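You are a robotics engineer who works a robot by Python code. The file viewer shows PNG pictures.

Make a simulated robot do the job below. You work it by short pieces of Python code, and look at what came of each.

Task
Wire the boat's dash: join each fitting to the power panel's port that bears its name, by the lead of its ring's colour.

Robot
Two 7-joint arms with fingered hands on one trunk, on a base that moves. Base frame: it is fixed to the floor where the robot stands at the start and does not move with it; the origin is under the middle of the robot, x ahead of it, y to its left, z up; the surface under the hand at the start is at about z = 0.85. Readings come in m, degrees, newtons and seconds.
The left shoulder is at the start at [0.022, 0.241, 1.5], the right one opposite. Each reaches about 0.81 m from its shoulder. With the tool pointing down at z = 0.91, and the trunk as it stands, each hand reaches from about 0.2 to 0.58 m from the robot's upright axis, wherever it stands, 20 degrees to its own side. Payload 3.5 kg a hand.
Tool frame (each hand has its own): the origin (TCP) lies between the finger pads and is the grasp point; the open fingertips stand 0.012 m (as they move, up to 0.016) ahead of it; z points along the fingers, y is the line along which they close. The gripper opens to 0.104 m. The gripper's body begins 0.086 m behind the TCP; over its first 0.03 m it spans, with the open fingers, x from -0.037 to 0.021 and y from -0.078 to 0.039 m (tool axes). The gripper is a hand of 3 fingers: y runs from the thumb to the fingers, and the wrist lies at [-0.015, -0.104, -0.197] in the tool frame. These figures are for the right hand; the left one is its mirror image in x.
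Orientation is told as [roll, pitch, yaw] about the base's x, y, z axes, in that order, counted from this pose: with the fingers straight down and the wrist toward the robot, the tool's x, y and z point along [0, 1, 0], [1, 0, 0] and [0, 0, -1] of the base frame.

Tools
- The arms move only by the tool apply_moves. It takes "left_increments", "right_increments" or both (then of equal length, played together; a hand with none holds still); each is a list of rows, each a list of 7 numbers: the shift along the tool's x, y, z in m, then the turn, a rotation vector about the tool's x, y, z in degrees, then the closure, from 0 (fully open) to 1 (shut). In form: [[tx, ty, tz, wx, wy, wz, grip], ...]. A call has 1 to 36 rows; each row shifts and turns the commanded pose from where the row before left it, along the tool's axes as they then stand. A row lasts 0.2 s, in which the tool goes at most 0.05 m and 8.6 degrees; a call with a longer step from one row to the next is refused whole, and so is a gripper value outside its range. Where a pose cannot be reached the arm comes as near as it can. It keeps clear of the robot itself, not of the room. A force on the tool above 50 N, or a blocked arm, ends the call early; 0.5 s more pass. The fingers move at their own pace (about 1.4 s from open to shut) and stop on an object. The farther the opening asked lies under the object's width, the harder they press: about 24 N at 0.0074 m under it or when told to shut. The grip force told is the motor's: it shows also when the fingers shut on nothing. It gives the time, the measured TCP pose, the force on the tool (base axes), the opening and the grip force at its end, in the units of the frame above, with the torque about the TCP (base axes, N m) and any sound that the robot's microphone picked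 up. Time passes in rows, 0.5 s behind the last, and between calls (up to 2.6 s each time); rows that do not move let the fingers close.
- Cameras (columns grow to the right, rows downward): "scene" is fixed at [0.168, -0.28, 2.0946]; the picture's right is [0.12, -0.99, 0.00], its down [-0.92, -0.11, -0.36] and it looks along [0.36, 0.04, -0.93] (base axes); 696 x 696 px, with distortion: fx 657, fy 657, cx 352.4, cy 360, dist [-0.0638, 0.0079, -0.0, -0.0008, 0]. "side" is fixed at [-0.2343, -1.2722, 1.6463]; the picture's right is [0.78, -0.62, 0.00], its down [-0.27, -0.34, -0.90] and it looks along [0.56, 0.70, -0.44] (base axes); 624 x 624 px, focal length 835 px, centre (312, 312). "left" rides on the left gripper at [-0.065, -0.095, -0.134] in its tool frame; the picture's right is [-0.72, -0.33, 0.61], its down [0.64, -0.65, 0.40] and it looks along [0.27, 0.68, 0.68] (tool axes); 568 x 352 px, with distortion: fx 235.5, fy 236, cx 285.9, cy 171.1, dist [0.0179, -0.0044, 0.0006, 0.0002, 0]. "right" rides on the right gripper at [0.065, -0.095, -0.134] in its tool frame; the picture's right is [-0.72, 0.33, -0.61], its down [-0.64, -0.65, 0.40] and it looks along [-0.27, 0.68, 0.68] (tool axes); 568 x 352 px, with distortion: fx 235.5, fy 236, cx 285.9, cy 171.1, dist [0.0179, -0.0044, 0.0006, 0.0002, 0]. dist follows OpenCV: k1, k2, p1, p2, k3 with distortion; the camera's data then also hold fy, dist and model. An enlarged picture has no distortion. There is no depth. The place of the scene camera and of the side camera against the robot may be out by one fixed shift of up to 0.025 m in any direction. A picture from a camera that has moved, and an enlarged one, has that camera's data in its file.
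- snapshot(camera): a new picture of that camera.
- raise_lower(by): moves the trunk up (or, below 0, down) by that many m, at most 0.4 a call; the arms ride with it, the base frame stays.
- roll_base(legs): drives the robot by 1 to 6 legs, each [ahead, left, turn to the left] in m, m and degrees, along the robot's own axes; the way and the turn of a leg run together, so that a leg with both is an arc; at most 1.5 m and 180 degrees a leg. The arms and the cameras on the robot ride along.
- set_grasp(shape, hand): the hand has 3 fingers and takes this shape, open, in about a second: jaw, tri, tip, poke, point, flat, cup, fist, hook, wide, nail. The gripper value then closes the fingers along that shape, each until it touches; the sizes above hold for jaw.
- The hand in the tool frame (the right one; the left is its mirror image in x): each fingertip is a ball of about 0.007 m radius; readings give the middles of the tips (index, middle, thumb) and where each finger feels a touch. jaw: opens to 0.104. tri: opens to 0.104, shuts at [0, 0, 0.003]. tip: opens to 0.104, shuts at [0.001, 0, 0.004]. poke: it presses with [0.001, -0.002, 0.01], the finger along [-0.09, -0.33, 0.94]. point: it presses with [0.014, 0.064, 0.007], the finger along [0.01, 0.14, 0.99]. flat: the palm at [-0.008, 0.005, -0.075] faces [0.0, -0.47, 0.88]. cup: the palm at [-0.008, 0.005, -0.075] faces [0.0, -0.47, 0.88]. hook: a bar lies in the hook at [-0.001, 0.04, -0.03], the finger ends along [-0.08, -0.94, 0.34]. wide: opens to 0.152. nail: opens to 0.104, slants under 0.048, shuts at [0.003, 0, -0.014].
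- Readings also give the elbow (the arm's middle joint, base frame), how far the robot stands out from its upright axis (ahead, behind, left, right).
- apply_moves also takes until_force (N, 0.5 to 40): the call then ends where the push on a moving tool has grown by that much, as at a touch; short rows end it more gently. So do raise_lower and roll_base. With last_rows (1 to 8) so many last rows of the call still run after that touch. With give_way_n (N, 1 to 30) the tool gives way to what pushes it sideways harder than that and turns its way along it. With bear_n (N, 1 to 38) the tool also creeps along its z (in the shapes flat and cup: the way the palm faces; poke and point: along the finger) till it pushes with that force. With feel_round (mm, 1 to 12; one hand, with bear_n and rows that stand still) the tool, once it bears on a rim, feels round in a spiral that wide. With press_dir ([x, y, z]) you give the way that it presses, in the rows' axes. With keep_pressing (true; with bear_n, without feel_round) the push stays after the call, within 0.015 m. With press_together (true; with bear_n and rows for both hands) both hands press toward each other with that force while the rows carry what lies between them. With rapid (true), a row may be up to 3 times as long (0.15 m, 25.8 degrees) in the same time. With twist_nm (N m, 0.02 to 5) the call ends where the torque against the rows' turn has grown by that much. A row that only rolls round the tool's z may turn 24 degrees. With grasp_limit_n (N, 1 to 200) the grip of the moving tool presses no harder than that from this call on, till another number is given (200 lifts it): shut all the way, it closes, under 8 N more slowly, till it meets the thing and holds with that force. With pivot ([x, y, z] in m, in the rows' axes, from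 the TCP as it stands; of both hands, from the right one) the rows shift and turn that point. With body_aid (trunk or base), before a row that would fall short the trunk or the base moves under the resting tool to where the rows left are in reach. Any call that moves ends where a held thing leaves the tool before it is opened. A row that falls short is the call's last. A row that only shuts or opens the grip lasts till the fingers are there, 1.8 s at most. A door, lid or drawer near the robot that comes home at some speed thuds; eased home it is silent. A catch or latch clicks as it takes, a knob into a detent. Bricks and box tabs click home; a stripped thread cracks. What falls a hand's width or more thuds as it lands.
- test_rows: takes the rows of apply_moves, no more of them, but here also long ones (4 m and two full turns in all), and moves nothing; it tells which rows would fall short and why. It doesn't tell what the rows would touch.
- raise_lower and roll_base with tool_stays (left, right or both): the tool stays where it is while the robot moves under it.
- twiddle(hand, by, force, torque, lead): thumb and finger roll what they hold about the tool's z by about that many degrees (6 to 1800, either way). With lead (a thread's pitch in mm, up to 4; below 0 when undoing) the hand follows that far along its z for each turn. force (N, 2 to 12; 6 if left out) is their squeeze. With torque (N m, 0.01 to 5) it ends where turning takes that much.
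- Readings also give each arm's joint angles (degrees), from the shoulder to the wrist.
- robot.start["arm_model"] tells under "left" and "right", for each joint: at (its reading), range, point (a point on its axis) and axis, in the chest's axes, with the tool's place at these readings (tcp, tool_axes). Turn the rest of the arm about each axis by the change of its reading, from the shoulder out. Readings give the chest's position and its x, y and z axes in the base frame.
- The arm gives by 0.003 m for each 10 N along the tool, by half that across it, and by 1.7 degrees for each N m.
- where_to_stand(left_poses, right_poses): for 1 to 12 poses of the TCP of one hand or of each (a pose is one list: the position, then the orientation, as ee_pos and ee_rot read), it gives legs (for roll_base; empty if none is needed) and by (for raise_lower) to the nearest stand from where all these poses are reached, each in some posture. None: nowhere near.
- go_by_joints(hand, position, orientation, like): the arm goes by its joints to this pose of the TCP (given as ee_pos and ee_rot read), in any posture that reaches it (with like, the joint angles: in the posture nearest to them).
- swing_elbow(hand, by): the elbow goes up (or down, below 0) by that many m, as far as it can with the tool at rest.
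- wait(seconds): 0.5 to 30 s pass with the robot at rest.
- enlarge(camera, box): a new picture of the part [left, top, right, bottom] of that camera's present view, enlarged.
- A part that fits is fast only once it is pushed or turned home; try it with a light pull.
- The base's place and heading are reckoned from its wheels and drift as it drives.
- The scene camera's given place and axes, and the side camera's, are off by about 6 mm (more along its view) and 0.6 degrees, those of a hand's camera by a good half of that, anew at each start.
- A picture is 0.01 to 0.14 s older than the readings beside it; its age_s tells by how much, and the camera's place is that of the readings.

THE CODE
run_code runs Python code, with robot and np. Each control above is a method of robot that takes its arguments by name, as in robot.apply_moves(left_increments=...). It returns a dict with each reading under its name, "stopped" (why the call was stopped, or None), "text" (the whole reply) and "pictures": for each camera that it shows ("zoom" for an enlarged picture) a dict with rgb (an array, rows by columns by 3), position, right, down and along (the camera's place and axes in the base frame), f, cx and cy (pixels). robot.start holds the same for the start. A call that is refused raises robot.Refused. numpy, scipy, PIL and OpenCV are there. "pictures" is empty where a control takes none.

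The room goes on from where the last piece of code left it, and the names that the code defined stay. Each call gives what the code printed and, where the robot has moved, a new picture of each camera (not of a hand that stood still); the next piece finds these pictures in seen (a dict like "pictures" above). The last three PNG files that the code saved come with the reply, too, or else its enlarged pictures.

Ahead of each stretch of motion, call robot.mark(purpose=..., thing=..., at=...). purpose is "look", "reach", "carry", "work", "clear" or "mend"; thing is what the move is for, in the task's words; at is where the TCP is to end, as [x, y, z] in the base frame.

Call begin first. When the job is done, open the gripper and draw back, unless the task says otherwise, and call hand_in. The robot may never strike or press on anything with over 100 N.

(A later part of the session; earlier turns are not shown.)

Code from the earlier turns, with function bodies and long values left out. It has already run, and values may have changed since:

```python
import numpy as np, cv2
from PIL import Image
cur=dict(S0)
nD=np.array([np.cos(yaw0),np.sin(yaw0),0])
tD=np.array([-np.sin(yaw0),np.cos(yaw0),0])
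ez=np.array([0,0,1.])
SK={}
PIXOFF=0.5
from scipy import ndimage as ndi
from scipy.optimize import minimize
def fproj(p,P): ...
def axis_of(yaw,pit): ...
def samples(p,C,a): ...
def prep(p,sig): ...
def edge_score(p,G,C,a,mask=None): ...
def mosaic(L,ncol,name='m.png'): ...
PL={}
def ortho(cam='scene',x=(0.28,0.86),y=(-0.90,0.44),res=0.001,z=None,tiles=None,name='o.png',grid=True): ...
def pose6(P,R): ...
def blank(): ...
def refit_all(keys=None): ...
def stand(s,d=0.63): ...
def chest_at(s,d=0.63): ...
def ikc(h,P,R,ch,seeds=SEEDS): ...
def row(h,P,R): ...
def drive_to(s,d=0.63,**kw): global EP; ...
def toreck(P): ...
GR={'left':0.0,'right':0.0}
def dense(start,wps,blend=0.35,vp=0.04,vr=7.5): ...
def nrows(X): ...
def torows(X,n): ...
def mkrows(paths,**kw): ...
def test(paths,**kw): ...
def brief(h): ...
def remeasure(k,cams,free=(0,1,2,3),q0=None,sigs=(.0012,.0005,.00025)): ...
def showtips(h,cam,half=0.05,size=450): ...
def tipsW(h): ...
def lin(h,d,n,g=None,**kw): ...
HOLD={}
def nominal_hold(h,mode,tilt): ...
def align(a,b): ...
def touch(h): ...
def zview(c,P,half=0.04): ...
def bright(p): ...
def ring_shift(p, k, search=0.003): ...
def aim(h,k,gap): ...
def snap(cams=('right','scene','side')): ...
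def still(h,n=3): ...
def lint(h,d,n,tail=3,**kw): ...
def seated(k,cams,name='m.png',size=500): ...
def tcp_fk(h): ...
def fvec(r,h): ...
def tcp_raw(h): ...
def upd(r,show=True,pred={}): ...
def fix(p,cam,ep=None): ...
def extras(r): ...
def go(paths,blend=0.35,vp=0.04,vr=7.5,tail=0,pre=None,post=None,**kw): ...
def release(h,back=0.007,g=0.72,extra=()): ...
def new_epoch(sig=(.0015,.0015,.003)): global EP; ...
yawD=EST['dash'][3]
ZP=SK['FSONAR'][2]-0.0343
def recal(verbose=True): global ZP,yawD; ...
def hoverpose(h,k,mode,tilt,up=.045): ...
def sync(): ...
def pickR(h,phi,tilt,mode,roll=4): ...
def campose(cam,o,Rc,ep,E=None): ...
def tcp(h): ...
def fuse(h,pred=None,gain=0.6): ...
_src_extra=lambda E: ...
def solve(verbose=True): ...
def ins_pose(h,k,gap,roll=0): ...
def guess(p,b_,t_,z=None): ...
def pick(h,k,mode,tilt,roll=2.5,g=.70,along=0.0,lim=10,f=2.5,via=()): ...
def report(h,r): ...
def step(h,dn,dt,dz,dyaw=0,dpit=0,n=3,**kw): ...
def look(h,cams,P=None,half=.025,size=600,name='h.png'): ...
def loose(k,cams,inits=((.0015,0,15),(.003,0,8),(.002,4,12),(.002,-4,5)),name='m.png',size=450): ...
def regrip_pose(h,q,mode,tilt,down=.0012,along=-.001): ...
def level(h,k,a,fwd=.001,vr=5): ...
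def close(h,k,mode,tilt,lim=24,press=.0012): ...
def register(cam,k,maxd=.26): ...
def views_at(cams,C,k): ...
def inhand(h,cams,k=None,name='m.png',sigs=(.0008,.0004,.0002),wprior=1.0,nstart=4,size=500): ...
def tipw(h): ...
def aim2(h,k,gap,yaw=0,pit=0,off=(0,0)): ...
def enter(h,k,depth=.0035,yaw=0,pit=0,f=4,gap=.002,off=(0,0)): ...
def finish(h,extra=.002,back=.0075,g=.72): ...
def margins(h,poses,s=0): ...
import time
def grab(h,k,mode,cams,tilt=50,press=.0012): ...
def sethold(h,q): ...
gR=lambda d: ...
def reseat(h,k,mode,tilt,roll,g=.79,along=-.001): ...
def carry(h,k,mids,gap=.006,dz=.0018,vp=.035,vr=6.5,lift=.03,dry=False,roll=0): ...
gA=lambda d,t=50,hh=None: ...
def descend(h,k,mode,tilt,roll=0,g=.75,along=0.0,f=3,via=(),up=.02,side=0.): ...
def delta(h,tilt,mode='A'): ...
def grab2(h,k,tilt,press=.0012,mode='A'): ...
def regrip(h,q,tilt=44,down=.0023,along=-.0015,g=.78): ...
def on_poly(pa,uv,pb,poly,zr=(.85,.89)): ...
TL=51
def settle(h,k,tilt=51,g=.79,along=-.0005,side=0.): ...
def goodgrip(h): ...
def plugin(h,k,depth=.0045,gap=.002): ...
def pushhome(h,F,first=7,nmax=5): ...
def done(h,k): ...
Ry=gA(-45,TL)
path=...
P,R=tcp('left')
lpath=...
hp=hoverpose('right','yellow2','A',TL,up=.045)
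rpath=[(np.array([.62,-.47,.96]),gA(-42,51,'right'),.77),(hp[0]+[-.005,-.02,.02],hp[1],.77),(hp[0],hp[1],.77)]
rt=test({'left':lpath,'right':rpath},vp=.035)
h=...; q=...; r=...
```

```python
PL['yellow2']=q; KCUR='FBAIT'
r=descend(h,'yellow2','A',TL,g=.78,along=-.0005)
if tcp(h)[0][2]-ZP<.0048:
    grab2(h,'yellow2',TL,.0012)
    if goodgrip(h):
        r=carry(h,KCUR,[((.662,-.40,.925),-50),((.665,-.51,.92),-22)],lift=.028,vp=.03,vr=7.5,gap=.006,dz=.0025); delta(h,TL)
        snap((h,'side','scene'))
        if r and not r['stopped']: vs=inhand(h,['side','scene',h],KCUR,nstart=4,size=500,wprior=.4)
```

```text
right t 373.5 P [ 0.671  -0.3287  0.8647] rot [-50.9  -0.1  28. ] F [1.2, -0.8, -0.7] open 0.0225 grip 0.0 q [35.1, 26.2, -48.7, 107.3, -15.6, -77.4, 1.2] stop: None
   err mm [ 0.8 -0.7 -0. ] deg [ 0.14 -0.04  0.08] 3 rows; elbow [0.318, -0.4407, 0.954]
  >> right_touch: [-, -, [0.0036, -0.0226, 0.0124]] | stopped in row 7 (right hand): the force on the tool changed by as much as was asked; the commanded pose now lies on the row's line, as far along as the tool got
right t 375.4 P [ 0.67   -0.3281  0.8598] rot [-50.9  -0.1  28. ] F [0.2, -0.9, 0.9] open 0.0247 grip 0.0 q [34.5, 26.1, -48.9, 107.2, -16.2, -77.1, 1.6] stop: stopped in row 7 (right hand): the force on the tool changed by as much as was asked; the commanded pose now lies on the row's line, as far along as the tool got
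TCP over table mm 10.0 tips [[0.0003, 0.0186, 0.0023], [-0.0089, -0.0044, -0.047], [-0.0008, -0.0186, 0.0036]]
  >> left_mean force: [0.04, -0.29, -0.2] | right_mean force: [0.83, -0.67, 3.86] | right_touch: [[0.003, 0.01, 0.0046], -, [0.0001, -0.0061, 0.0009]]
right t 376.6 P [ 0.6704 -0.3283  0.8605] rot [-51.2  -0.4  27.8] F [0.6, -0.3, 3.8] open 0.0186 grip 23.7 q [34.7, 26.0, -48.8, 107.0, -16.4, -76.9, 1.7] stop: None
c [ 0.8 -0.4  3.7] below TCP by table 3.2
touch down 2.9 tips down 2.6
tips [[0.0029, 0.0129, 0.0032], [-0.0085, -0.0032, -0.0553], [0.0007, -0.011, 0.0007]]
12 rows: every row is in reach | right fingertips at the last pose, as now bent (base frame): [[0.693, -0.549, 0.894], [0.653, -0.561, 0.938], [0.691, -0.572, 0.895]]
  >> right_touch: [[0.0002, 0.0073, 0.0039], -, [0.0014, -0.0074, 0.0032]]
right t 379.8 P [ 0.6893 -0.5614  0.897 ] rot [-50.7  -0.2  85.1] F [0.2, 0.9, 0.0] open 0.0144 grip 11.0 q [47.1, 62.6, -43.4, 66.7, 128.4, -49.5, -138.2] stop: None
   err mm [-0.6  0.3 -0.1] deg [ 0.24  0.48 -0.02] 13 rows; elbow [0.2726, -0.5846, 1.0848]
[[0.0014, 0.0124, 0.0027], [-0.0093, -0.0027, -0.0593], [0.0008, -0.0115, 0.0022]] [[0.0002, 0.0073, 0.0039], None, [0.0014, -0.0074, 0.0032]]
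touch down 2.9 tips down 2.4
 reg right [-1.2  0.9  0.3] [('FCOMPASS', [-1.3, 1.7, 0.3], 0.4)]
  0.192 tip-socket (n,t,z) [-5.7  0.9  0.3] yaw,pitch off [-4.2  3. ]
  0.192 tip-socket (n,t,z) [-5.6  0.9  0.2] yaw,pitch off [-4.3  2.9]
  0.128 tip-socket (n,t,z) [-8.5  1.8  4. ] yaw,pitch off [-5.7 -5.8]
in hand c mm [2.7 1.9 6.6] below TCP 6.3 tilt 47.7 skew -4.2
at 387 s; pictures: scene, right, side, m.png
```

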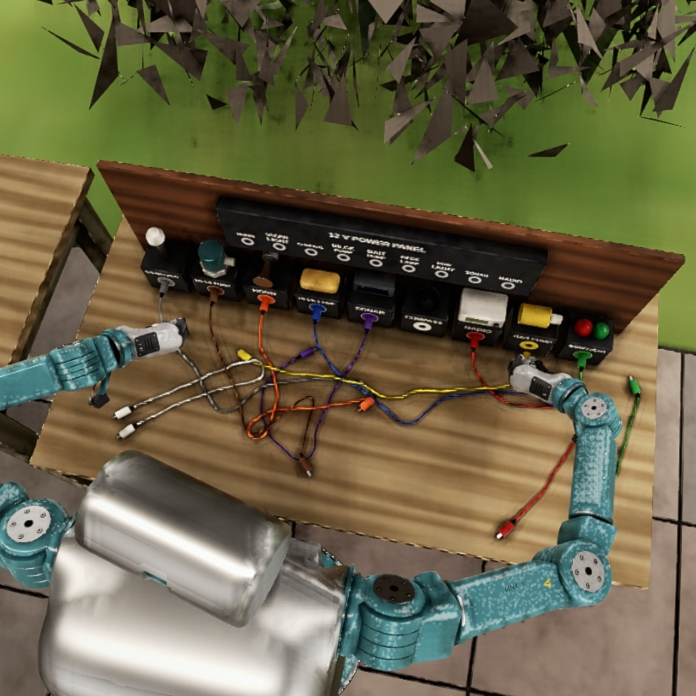

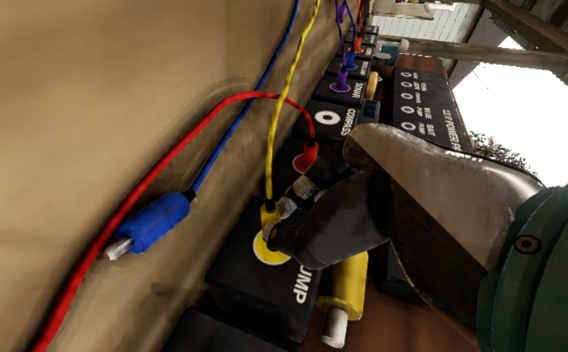

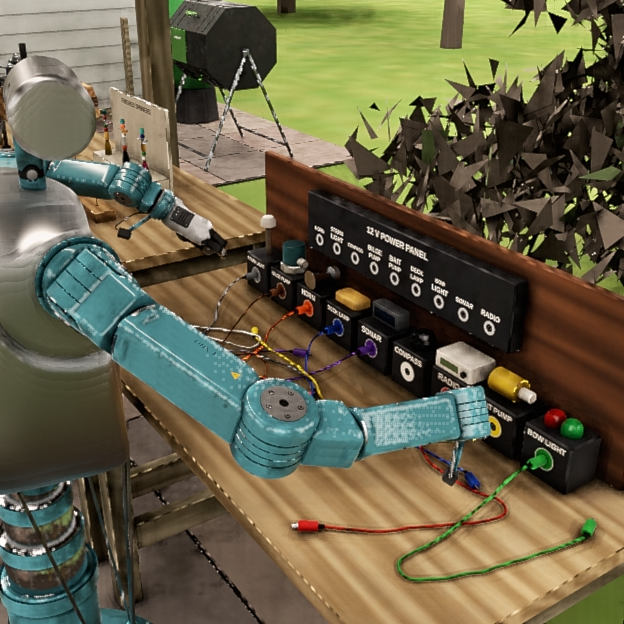

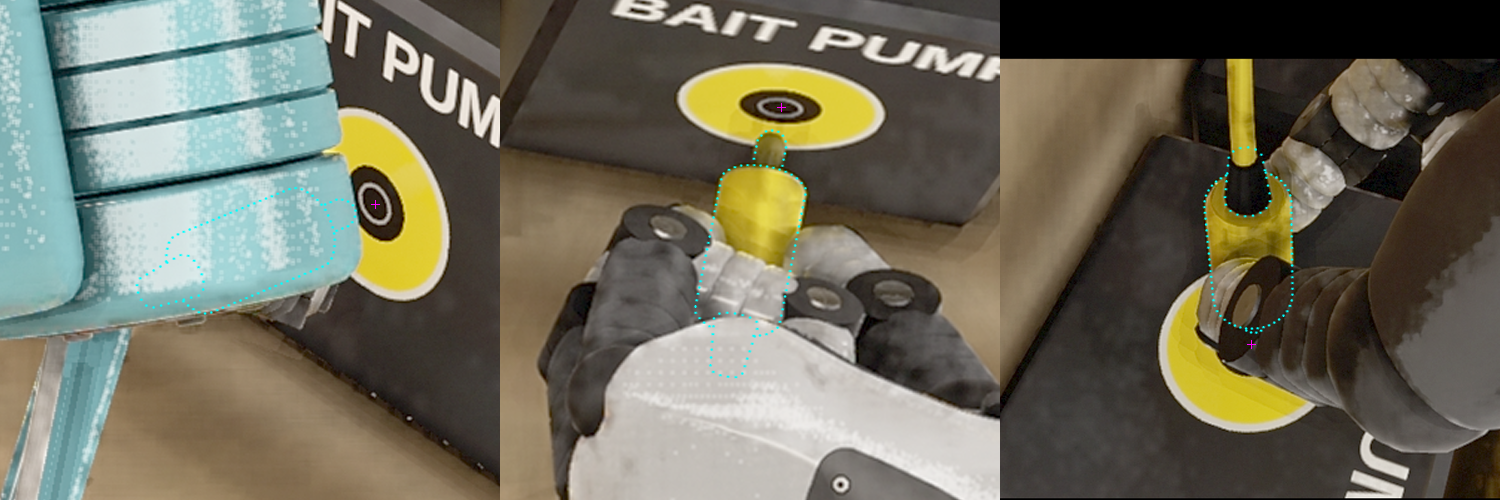

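```python
P,R=tcp(h); robot.mark(purpose='mend',thing='yellow plug creeping out of the pinch',at=toreck(np.r_[P[:2]-nD[:2]*.008,.861]))
d=-nD*.008+ez*(.866-P[2])
rows=[[*map(float,R.T@d*w),0,0,0,1.] for w in (.4,.4,.2)]+[[0,0,0,0,0,0,.82]]
r=upd(robot.apply_moves(right_increments=rows),False); GR[h]=.82; extras(r); brief(h)
snap((h,'scene'))
P,R=tcp(h)
q,o=remeasure('yellow2',['scene','right'],q0=np.r_[(P+nD*.003)[:2],ZP,yawD-.1,0],free=(0,1,3),sigs=(.002,.001,.0005,.00025))
mosaic([cv2.resize(x,(400,400)) for x in o]+[cv2.resize(showtips(h,'scene',half=.04),(400,400))],3)
```

```text
>> stopped in row 1 (right hand): the held thing left the tool; the commanded pose is now the measured one
right t 388.2 P [ 0.6891 -0.5614  0.897 ] rot [-50.6   0.   84.9] F [0.4, 0.0, 0.8] open 0.0 grip 24.4 q [46.9, 62.7, -43.2, 67.0, 128.0, -49.3, -137.9] stop: stopped in row 1 (right hand): the held thing left the tool; the commanded pose is now the measured one
yellow2 ['scene', 'right'] [ 0.6964 -0.5552  0.8573] [-25.4   0. ] score 0.05 moved mm [4.4 6.4 0. ]
at 388 s; pictures: scene, right, side, m.png
```

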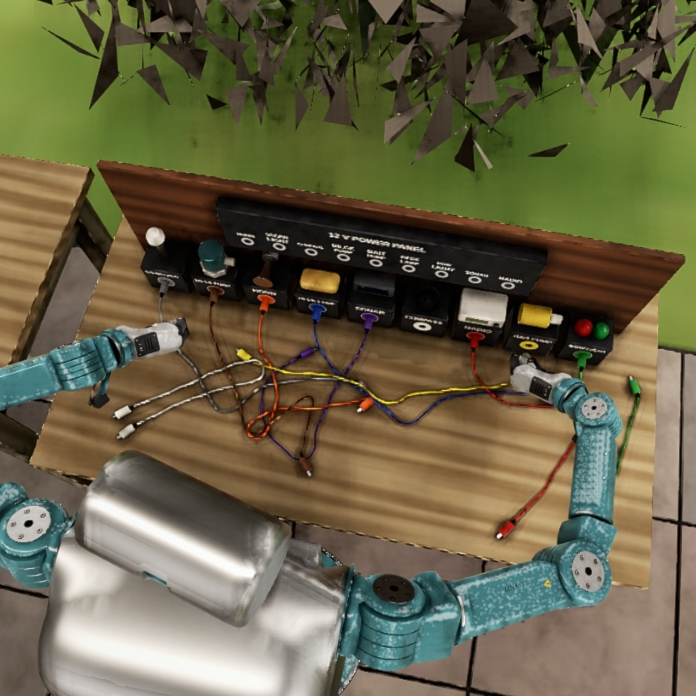

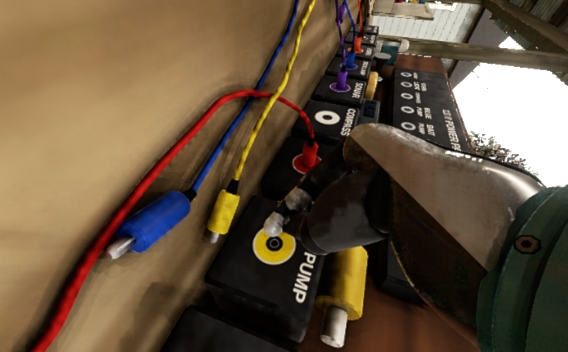

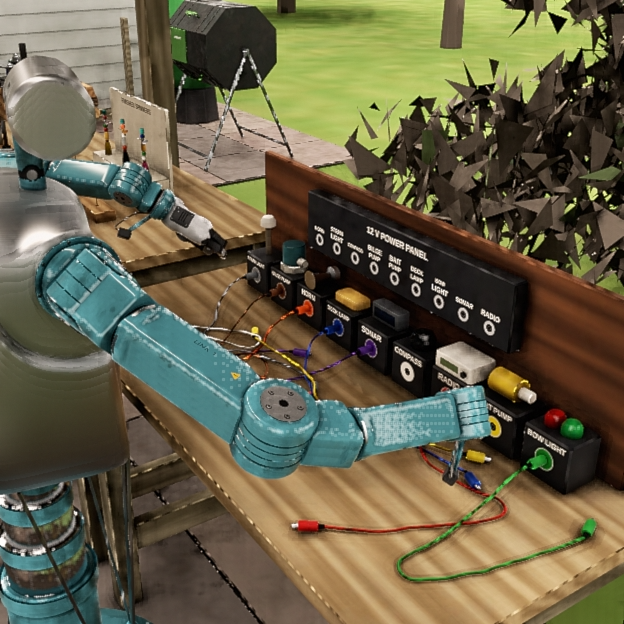

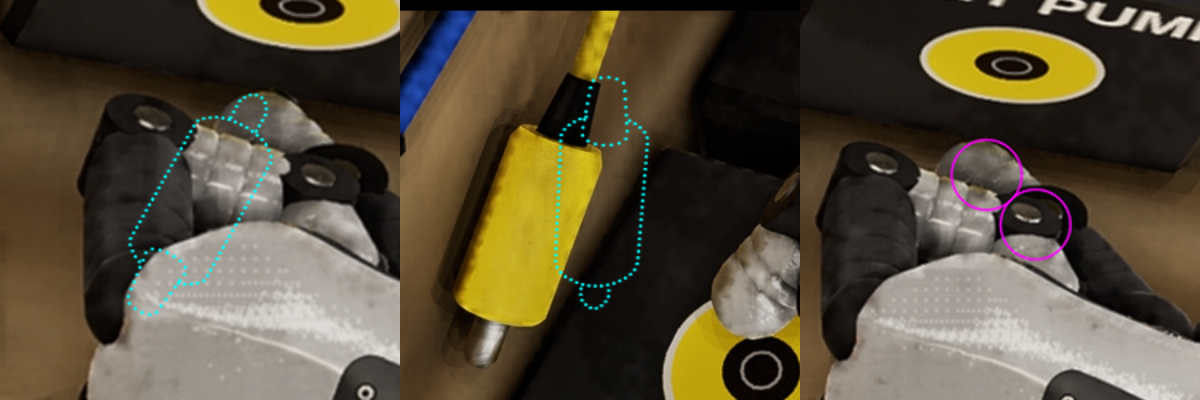

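```python
GR['right']=1.
p=fix(cur['right'],'right'); q0=guess(p,(235,181),(213,242))
q,o=remeasure('yellow2',['right','side'],q0=q0,free=(0,1,3),sigs=(.003,.001,.0005,.00025)); PL['yellow2']=q
mosaic([cv2.resize(x,(400,400)) for x in o],2)
def shiftmap(p,G,C,a,g):
    pts,n,w=samples(p,C,a); px=p['f']/((C-p['position'])@p['along']); Hh,W=G.shape[:2]
    X=np.clip(np.rint(pts[:,0]-PIXOFF+g[:,None,None]*px),0,W-1).astype(int); Y=np.clip(np.rint(pts[:,1]-PIXOFF+g[None,:,None]*px),0,Hh-1).astype(int)
    X,Y=np.broadcast_arrays(X,Y); gg=G[Y,X]
    gn=np.linalg.norm(gg[...,:3]*n[:,:1]+gg[...,3:]*n[:,1:],axis=-1); gt=np.linalg.norm(-gg[...,:3]*n[:,1:]+gg[...,3:]*n[:,:1],axis=-1)
    v=np.maximum(gn-gt,0); J=np.stack([(fproj(p,C+e*1e-3)-fproj(p,C))/1e-3/px for e in np.eye(3)],1)
    return (w*v/(v+50)).sum(-1)/100,J
def fastfit(vs,C,a,rad=.0045):
    g=np.arange(-.007,.00701,.0005); u=np.arange(-rad,rad+1e-5,.0005); D=np.stack(np.meshgrid(u,u,u,indexing='ij'),-1).reshape(-1,3)
    tot=-0.004*(D**2).sum(1)/.003**2; Gs=[]
    for p in vs:
        G=prep(p,max(.8,.0005*p['f']/((C-p['position'])@p['along']))); Gs.append(G)
        M,J=shiftmap(p,G,C,a,g); s=(D@J.T-g[0])/.0005; tot=tot+ndi.map_coordinates(M,s.T,order=1,mode='nearest')
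    C1=C+D[np.argmax(tot)]; q0=np.r_[C,np.arctan2(a[1],a[0]),np.arcsin(a[2])]; q=q0.copy(); q[:3]=C1; sc=np.array([.001,.001,.001,.05,.05])
    def f(x):
        qq=q+x*sc; ax=axis_of(qq[3],qq[4])
        return -sum(edge_score(p,G,qq[:3],ax) for p,G in zip(vs,Gs))+.002*(((qq[:3]-C)**2).sum()/.003**2+((qq[3:]-q0[3:])**2).sum()/.08**2)
    s=minimize(f,np.zeros(5),method='Nelder-Mead',options=dict(initial_simplex=np.vstack([np.zeros(5),np.eye(5)*.8]),xatol=.06,fatol=3e-4,maxfev=160))
    return q+s.x*sc,-s.fun/len(vs)
H=HOLD['right']; P,R=tcp('right'); Ct=P+R@H['c']
for dd,dy in (((0,0,0),0),((.002,-.002,.003),.07),((-.003,.002,-.002),-.05),((0,0,.004),.07)):
  for sel in ((0,1,2),(1,2)):
    t0=time.time(); qq,s=fastfit([vs[i] for i in sel],Ct+dd,axis_of(yawD-.07+dy,0)); d=qq[:3]+axis_of(*qq[3:])*.023-SK['FBAIT']
    print(sel,round(time.time()-t0,2),round(s,3),np.round(np.array([d@nD,d@tD,d[2]])*1000,1),np.round(np.degrees([qq[3]-yawD,qq[4]]),1))
```

```text
yellow2 ['right', 'side'] [ 0.6761 -0.5724  0.8573] [-61.8   0. ] score 0.41 moved mm [-0.6 -0.1  0. ]
(0, 1, 2) 0.21 0.234 [-5.6  0.8 -0.7] [-4.3  1.5]
(1, 2) 0.14 0.312 [-5.5  0.9 -0.5] [-4.3  1.7]
(0, 1, 2) 0.27 0.232 [-5.6  0.9  0. ] [-4.2  2.6]
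(1, 2) 0.22 0.31 [-5.6  0.9  0.3] [-4.4  3.1]
(0, 1, 2) 0.25 0.232 [-5.6  0.7 -0.6] [-4.4  1.6]
(1, 2) 0.18 0.309 [-5.6  0.8 -0.5] [-4.5  1.6]
(0, 1, 2) 0.29 0.232 [-5.7  0.9 -0. ] [-4.3  2.5]
(1, 2) 0.16 0.31 [-5.7  1.   0.5] [-4.1  3.3]
at 388 s; pictures: m.png
```

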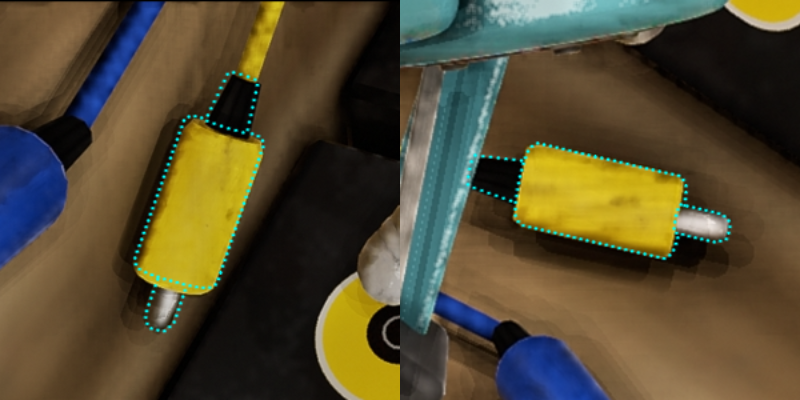

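```python
import inspect
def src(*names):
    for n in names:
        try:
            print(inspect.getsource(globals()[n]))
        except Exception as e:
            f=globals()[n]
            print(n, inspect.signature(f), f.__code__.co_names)
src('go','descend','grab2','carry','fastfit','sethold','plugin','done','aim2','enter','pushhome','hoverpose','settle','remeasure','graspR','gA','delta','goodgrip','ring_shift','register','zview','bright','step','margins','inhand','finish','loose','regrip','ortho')
```

```text
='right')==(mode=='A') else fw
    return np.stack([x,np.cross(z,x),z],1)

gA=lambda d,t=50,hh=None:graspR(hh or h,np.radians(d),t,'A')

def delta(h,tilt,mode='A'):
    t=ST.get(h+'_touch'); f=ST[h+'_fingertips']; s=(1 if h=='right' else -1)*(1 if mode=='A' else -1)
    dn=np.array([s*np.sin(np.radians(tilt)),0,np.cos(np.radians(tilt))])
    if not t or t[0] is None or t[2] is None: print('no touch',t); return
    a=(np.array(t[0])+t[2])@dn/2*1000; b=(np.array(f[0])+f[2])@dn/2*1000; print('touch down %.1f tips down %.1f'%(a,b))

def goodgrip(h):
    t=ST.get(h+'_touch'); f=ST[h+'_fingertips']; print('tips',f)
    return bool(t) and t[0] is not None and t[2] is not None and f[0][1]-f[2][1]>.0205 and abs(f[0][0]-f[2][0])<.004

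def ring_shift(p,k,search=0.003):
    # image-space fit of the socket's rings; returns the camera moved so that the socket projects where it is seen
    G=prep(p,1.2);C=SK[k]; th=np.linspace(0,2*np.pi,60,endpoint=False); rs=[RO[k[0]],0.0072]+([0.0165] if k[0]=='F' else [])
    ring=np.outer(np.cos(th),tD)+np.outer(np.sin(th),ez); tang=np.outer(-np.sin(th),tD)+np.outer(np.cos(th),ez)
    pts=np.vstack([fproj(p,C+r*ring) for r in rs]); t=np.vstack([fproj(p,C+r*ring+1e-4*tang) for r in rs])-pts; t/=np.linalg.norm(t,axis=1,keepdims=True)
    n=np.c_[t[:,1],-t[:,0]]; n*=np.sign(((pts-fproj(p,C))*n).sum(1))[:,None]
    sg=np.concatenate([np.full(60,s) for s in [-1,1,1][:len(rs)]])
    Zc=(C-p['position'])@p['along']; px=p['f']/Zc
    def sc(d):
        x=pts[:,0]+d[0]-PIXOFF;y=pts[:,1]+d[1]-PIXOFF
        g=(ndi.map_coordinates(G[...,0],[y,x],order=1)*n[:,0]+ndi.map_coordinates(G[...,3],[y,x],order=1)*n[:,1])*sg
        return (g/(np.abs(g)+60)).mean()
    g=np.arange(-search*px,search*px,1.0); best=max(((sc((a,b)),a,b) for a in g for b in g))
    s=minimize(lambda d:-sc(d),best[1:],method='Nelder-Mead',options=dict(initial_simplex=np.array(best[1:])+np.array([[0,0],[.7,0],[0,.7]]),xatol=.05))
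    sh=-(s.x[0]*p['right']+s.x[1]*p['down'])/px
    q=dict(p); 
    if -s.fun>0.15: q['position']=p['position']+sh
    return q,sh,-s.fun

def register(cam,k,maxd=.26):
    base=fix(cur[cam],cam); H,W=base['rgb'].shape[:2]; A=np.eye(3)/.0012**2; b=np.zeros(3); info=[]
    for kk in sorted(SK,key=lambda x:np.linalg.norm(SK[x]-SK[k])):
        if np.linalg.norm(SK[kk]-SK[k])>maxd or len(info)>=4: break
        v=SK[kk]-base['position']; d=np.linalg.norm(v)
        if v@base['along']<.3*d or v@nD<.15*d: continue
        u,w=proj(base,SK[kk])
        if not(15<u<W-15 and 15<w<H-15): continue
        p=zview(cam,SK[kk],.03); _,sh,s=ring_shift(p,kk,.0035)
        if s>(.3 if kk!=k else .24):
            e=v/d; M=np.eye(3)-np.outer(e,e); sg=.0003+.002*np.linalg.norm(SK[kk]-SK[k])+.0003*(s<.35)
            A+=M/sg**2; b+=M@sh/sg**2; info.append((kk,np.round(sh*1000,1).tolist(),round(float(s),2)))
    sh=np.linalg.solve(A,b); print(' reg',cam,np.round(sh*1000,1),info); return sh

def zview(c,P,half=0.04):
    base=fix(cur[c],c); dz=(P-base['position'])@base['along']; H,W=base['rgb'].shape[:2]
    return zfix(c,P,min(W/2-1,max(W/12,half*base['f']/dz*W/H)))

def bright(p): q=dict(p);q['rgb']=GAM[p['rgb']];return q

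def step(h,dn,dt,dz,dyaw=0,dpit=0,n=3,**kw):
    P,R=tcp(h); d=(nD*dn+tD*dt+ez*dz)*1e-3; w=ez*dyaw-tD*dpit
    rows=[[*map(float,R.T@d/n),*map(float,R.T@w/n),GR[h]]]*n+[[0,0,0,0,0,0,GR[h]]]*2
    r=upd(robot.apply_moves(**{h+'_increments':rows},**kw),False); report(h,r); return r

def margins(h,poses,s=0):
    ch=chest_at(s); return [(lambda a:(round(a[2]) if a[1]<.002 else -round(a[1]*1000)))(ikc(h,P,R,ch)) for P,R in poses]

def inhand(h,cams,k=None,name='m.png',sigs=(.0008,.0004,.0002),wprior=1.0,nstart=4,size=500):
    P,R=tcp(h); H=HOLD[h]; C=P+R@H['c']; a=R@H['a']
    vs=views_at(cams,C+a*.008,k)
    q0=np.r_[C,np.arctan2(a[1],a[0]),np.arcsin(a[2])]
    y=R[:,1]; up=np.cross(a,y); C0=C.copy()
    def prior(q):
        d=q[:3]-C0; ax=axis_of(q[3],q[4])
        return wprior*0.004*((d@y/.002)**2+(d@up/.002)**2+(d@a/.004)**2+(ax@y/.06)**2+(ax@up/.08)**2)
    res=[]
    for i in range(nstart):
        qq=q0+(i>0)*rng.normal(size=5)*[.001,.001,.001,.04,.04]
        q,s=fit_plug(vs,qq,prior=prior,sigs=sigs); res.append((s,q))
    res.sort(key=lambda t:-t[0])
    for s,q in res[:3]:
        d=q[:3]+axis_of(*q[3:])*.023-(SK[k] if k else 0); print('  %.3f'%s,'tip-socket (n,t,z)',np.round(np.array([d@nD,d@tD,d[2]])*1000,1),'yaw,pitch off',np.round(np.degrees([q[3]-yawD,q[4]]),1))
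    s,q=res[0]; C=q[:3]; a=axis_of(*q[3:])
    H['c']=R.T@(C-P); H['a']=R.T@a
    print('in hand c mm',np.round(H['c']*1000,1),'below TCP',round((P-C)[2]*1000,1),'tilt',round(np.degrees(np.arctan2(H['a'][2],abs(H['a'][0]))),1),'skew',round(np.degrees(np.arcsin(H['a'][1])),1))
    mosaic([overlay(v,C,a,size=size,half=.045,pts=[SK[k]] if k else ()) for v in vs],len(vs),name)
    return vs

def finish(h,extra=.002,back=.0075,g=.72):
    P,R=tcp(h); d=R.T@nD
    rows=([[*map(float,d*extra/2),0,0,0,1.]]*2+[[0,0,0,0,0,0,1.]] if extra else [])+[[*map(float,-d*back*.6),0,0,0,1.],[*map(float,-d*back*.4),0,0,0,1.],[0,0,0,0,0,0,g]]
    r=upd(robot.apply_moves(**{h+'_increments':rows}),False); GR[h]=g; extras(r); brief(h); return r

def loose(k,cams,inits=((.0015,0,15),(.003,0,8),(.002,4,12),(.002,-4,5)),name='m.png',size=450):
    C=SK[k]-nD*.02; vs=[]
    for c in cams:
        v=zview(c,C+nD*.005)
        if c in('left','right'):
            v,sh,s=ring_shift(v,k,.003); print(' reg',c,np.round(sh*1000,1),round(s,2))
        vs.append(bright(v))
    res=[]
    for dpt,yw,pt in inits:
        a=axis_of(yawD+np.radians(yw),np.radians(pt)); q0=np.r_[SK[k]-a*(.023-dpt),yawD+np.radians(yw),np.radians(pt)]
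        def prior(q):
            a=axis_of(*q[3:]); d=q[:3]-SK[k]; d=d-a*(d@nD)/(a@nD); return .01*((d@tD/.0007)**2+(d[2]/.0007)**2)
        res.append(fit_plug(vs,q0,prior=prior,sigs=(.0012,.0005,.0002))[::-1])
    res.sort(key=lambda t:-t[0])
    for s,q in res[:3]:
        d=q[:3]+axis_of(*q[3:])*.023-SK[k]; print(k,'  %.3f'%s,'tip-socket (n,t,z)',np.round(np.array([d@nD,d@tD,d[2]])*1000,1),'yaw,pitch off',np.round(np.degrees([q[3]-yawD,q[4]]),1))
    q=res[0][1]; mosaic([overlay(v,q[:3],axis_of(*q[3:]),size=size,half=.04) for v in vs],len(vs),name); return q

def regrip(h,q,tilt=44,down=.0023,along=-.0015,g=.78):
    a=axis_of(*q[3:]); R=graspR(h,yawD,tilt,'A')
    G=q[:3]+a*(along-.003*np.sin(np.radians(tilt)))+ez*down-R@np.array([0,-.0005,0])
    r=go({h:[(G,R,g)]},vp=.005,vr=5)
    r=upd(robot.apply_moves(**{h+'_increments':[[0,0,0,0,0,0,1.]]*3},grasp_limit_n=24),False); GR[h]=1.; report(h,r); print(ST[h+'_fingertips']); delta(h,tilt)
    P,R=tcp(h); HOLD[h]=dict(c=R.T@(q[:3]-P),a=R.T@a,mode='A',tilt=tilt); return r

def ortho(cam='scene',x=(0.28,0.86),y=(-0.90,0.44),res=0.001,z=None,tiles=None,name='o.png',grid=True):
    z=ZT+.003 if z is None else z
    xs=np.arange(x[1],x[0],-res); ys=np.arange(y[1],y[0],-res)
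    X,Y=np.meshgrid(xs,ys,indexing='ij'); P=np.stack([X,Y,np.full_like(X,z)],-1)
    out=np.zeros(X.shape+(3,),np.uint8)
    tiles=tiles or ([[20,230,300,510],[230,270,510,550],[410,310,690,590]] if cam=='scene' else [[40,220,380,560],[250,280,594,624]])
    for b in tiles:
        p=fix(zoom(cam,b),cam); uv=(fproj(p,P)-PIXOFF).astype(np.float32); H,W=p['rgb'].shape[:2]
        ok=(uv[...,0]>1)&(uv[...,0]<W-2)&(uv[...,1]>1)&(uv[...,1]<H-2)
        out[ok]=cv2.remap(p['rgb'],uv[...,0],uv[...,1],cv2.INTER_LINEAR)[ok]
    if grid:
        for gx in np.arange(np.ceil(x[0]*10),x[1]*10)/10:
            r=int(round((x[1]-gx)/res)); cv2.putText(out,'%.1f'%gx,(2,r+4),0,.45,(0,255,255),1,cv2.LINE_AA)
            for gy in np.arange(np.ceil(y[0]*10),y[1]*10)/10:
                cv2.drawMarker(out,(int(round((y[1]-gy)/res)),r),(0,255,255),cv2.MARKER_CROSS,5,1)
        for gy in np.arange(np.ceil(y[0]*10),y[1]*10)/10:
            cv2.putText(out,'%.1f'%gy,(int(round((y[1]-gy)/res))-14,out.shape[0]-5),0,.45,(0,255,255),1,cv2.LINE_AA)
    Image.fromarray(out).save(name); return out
at 388 s; pictures: none, as the robot has not moved
```

```python
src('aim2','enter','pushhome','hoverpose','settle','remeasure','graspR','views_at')
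_=ortho()
```

```text
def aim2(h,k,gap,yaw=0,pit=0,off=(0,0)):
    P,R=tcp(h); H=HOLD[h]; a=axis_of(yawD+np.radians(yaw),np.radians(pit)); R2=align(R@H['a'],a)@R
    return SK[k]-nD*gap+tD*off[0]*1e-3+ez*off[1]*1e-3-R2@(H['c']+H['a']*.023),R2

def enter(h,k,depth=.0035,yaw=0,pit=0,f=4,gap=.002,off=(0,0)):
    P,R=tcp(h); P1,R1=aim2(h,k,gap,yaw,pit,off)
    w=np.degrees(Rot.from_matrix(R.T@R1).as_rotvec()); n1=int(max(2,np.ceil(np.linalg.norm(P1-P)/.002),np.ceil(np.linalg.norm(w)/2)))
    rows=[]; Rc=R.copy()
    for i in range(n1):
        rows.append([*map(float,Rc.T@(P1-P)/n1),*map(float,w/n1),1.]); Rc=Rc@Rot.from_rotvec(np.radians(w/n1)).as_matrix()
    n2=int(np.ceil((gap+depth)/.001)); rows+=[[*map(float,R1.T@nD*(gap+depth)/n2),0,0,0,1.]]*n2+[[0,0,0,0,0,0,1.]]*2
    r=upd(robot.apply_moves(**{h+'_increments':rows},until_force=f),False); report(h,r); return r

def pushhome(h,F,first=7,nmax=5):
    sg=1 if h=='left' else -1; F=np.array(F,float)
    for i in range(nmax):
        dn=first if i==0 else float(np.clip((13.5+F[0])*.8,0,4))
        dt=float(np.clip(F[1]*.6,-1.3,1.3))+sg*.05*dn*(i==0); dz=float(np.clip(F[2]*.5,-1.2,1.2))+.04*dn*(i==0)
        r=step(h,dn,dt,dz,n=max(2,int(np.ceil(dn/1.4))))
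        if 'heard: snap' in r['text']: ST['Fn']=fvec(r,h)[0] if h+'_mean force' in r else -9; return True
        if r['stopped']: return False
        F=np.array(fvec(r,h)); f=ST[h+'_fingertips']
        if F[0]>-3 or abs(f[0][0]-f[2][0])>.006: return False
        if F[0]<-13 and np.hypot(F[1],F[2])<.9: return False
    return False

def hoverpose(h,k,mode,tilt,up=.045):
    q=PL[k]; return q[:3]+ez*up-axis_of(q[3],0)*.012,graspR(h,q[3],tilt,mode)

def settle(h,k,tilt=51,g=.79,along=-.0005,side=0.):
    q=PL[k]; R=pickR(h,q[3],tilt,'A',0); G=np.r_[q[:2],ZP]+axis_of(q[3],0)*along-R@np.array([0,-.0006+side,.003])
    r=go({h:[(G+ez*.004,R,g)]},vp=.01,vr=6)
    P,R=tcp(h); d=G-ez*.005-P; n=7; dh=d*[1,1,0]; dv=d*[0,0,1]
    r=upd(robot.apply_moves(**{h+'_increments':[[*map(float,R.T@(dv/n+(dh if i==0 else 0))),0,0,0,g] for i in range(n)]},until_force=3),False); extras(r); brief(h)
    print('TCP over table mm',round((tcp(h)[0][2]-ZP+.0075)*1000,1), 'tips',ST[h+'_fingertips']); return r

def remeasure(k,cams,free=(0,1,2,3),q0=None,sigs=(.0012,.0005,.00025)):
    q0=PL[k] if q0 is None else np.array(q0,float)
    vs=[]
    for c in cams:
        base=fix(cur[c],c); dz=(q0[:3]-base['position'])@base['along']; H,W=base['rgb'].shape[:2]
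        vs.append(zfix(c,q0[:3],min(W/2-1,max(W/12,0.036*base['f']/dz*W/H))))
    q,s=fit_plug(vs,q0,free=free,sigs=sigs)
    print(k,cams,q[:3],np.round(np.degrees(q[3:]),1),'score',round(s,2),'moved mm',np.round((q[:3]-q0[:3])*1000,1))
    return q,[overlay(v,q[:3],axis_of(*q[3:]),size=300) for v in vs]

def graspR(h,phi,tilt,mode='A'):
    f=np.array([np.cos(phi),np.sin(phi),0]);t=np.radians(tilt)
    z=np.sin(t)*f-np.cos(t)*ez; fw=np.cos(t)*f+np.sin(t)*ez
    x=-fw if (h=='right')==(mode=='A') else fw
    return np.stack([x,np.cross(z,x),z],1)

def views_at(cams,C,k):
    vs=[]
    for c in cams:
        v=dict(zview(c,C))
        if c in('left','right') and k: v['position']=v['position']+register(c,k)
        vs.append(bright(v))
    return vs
at 388 s; pictures: o.png
```

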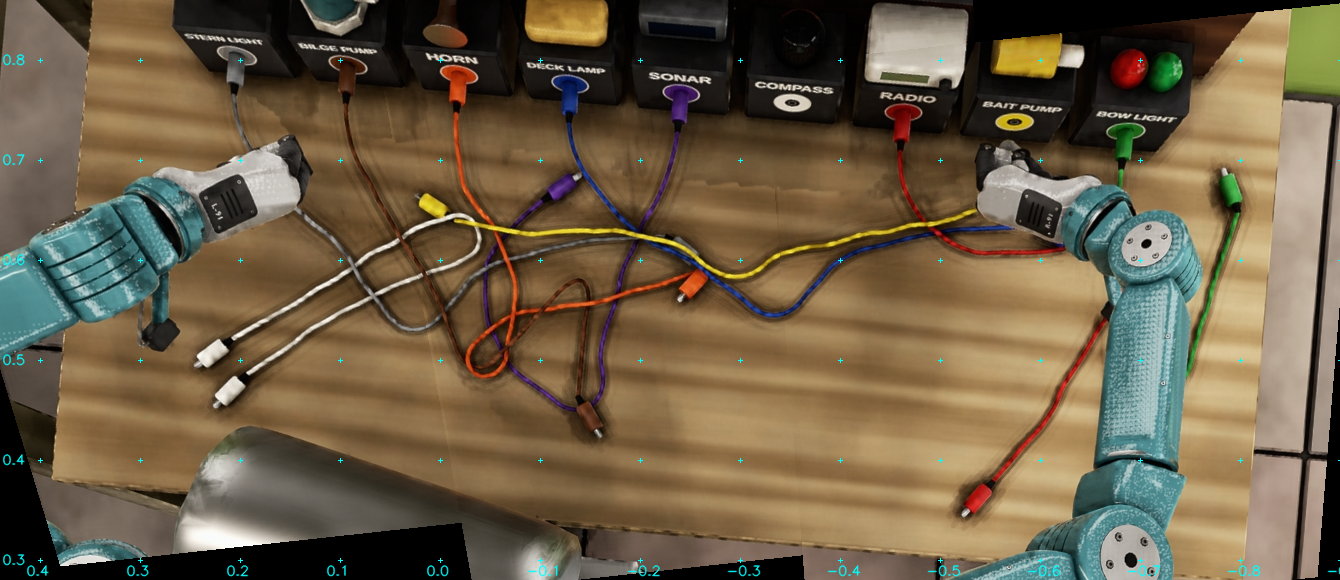

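```python
snap(['right','side','scene'])
Image.fromarray(cur['right']['rgb']).resize((1136,704),Image.LANCZOS).save('a.png')
Image.fromarray(cur['side']['rgb']).resize((936,936),Image.LANCZOS).save('b.png')
Image.fromarray(cur['scene']['rgb']).resize((1044,1044),Image.LANCZOS).save('c.png')
print(tcp('right'),PL['yellow2'],SK['FBAIT'],SK['FRADIO'],SK['FBOW'])
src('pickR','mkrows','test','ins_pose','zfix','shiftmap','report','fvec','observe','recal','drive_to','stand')
```

```text
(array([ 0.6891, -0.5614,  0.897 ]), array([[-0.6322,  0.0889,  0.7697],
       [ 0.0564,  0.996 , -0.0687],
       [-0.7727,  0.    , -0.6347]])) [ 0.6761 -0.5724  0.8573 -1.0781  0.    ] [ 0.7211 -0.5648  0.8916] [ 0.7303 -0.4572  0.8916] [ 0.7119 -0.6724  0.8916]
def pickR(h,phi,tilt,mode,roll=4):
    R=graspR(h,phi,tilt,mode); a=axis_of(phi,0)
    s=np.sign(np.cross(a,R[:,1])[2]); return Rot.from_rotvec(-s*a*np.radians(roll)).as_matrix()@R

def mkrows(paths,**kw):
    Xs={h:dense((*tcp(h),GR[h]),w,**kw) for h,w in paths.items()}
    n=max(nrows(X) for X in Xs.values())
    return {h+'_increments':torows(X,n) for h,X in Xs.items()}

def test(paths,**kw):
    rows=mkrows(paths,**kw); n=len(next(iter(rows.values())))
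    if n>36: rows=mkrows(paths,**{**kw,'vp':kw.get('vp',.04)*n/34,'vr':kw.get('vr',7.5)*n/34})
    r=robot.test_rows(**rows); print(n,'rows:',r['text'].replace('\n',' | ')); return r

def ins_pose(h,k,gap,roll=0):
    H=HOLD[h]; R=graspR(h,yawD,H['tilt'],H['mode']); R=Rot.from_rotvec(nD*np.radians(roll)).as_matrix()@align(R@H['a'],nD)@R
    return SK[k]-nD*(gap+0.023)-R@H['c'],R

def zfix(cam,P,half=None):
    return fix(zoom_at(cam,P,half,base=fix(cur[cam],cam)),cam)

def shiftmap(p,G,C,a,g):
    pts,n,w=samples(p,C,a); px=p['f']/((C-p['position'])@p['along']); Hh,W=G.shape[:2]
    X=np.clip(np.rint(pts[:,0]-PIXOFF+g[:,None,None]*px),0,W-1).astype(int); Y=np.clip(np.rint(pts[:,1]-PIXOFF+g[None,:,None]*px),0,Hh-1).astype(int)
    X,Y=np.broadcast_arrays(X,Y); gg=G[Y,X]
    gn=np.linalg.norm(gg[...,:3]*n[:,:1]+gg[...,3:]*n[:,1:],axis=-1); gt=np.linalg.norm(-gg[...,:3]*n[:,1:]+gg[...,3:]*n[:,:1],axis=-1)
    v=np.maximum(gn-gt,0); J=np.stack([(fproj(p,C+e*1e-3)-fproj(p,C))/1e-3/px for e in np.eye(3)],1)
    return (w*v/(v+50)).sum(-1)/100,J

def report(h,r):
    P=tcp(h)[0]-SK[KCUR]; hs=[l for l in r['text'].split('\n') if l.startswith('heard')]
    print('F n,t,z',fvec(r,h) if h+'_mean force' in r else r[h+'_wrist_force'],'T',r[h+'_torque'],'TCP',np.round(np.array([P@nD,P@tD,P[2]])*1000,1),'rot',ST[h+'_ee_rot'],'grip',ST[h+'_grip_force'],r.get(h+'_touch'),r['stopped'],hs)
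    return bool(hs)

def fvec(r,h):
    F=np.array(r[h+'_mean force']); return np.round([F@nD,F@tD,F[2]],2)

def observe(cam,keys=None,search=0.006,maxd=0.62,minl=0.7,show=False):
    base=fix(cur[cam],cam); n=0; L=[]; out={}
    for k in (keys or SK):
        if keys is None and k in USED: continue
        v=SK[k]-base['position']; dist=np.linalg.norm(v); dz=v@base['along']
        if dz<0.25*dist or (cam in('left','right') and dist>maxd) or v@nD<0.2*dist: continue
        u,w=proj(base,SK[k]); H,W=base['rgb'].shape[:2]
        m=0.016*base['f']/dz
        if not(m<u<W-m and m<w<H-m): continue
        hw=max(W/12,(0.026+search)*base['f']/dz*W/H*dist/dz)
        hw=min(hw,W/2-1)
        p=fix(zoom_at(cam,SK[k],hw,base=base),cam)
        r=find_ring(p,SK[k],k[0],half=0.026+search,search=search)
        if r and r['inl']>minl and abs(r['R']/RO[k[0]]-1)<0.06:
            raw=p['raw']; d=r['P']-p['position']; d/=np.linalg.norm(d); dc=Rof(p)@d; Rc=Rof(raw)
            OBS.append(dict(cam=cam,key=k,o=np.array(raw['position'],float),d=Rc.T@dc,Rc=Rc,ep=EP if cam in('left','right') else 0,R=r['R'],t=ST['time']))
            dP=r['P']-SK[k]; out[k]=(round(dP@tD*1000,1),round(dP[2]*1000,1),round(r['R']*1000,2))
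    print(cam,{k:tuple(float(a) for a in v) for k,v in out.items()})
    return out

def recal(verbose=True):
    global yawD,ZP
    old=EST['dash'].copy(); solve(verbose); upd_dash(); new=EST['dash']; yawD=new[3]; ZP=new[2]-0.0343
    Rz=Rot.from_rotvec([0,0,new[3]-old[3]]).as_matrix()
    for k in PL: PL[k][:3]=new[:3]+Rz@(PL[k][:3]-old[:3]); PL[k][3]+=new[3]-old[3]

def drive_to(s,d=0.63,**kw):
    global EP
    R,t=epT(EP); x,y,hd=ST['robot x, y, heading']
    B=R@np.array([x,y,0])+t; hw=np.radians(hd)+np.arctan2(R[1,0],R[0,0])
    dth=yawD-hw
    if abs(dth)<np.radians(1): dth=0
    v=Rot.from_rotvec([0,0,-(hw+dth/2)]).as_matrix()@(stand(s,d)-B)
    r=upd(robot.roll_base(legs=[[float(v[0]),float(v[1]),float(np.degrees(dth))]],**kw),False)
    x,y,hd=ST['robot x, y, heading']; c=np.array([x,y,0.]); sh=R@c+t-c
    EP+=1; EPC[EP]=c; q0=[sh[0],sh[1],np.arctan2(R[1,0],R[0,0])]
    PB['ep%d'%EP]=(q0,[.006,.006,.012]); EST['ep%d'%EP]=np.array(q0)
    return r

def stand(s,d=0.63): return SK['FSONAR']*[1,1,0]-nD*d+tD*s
at 388 s; pictures: a.png, b.png, c.png
```

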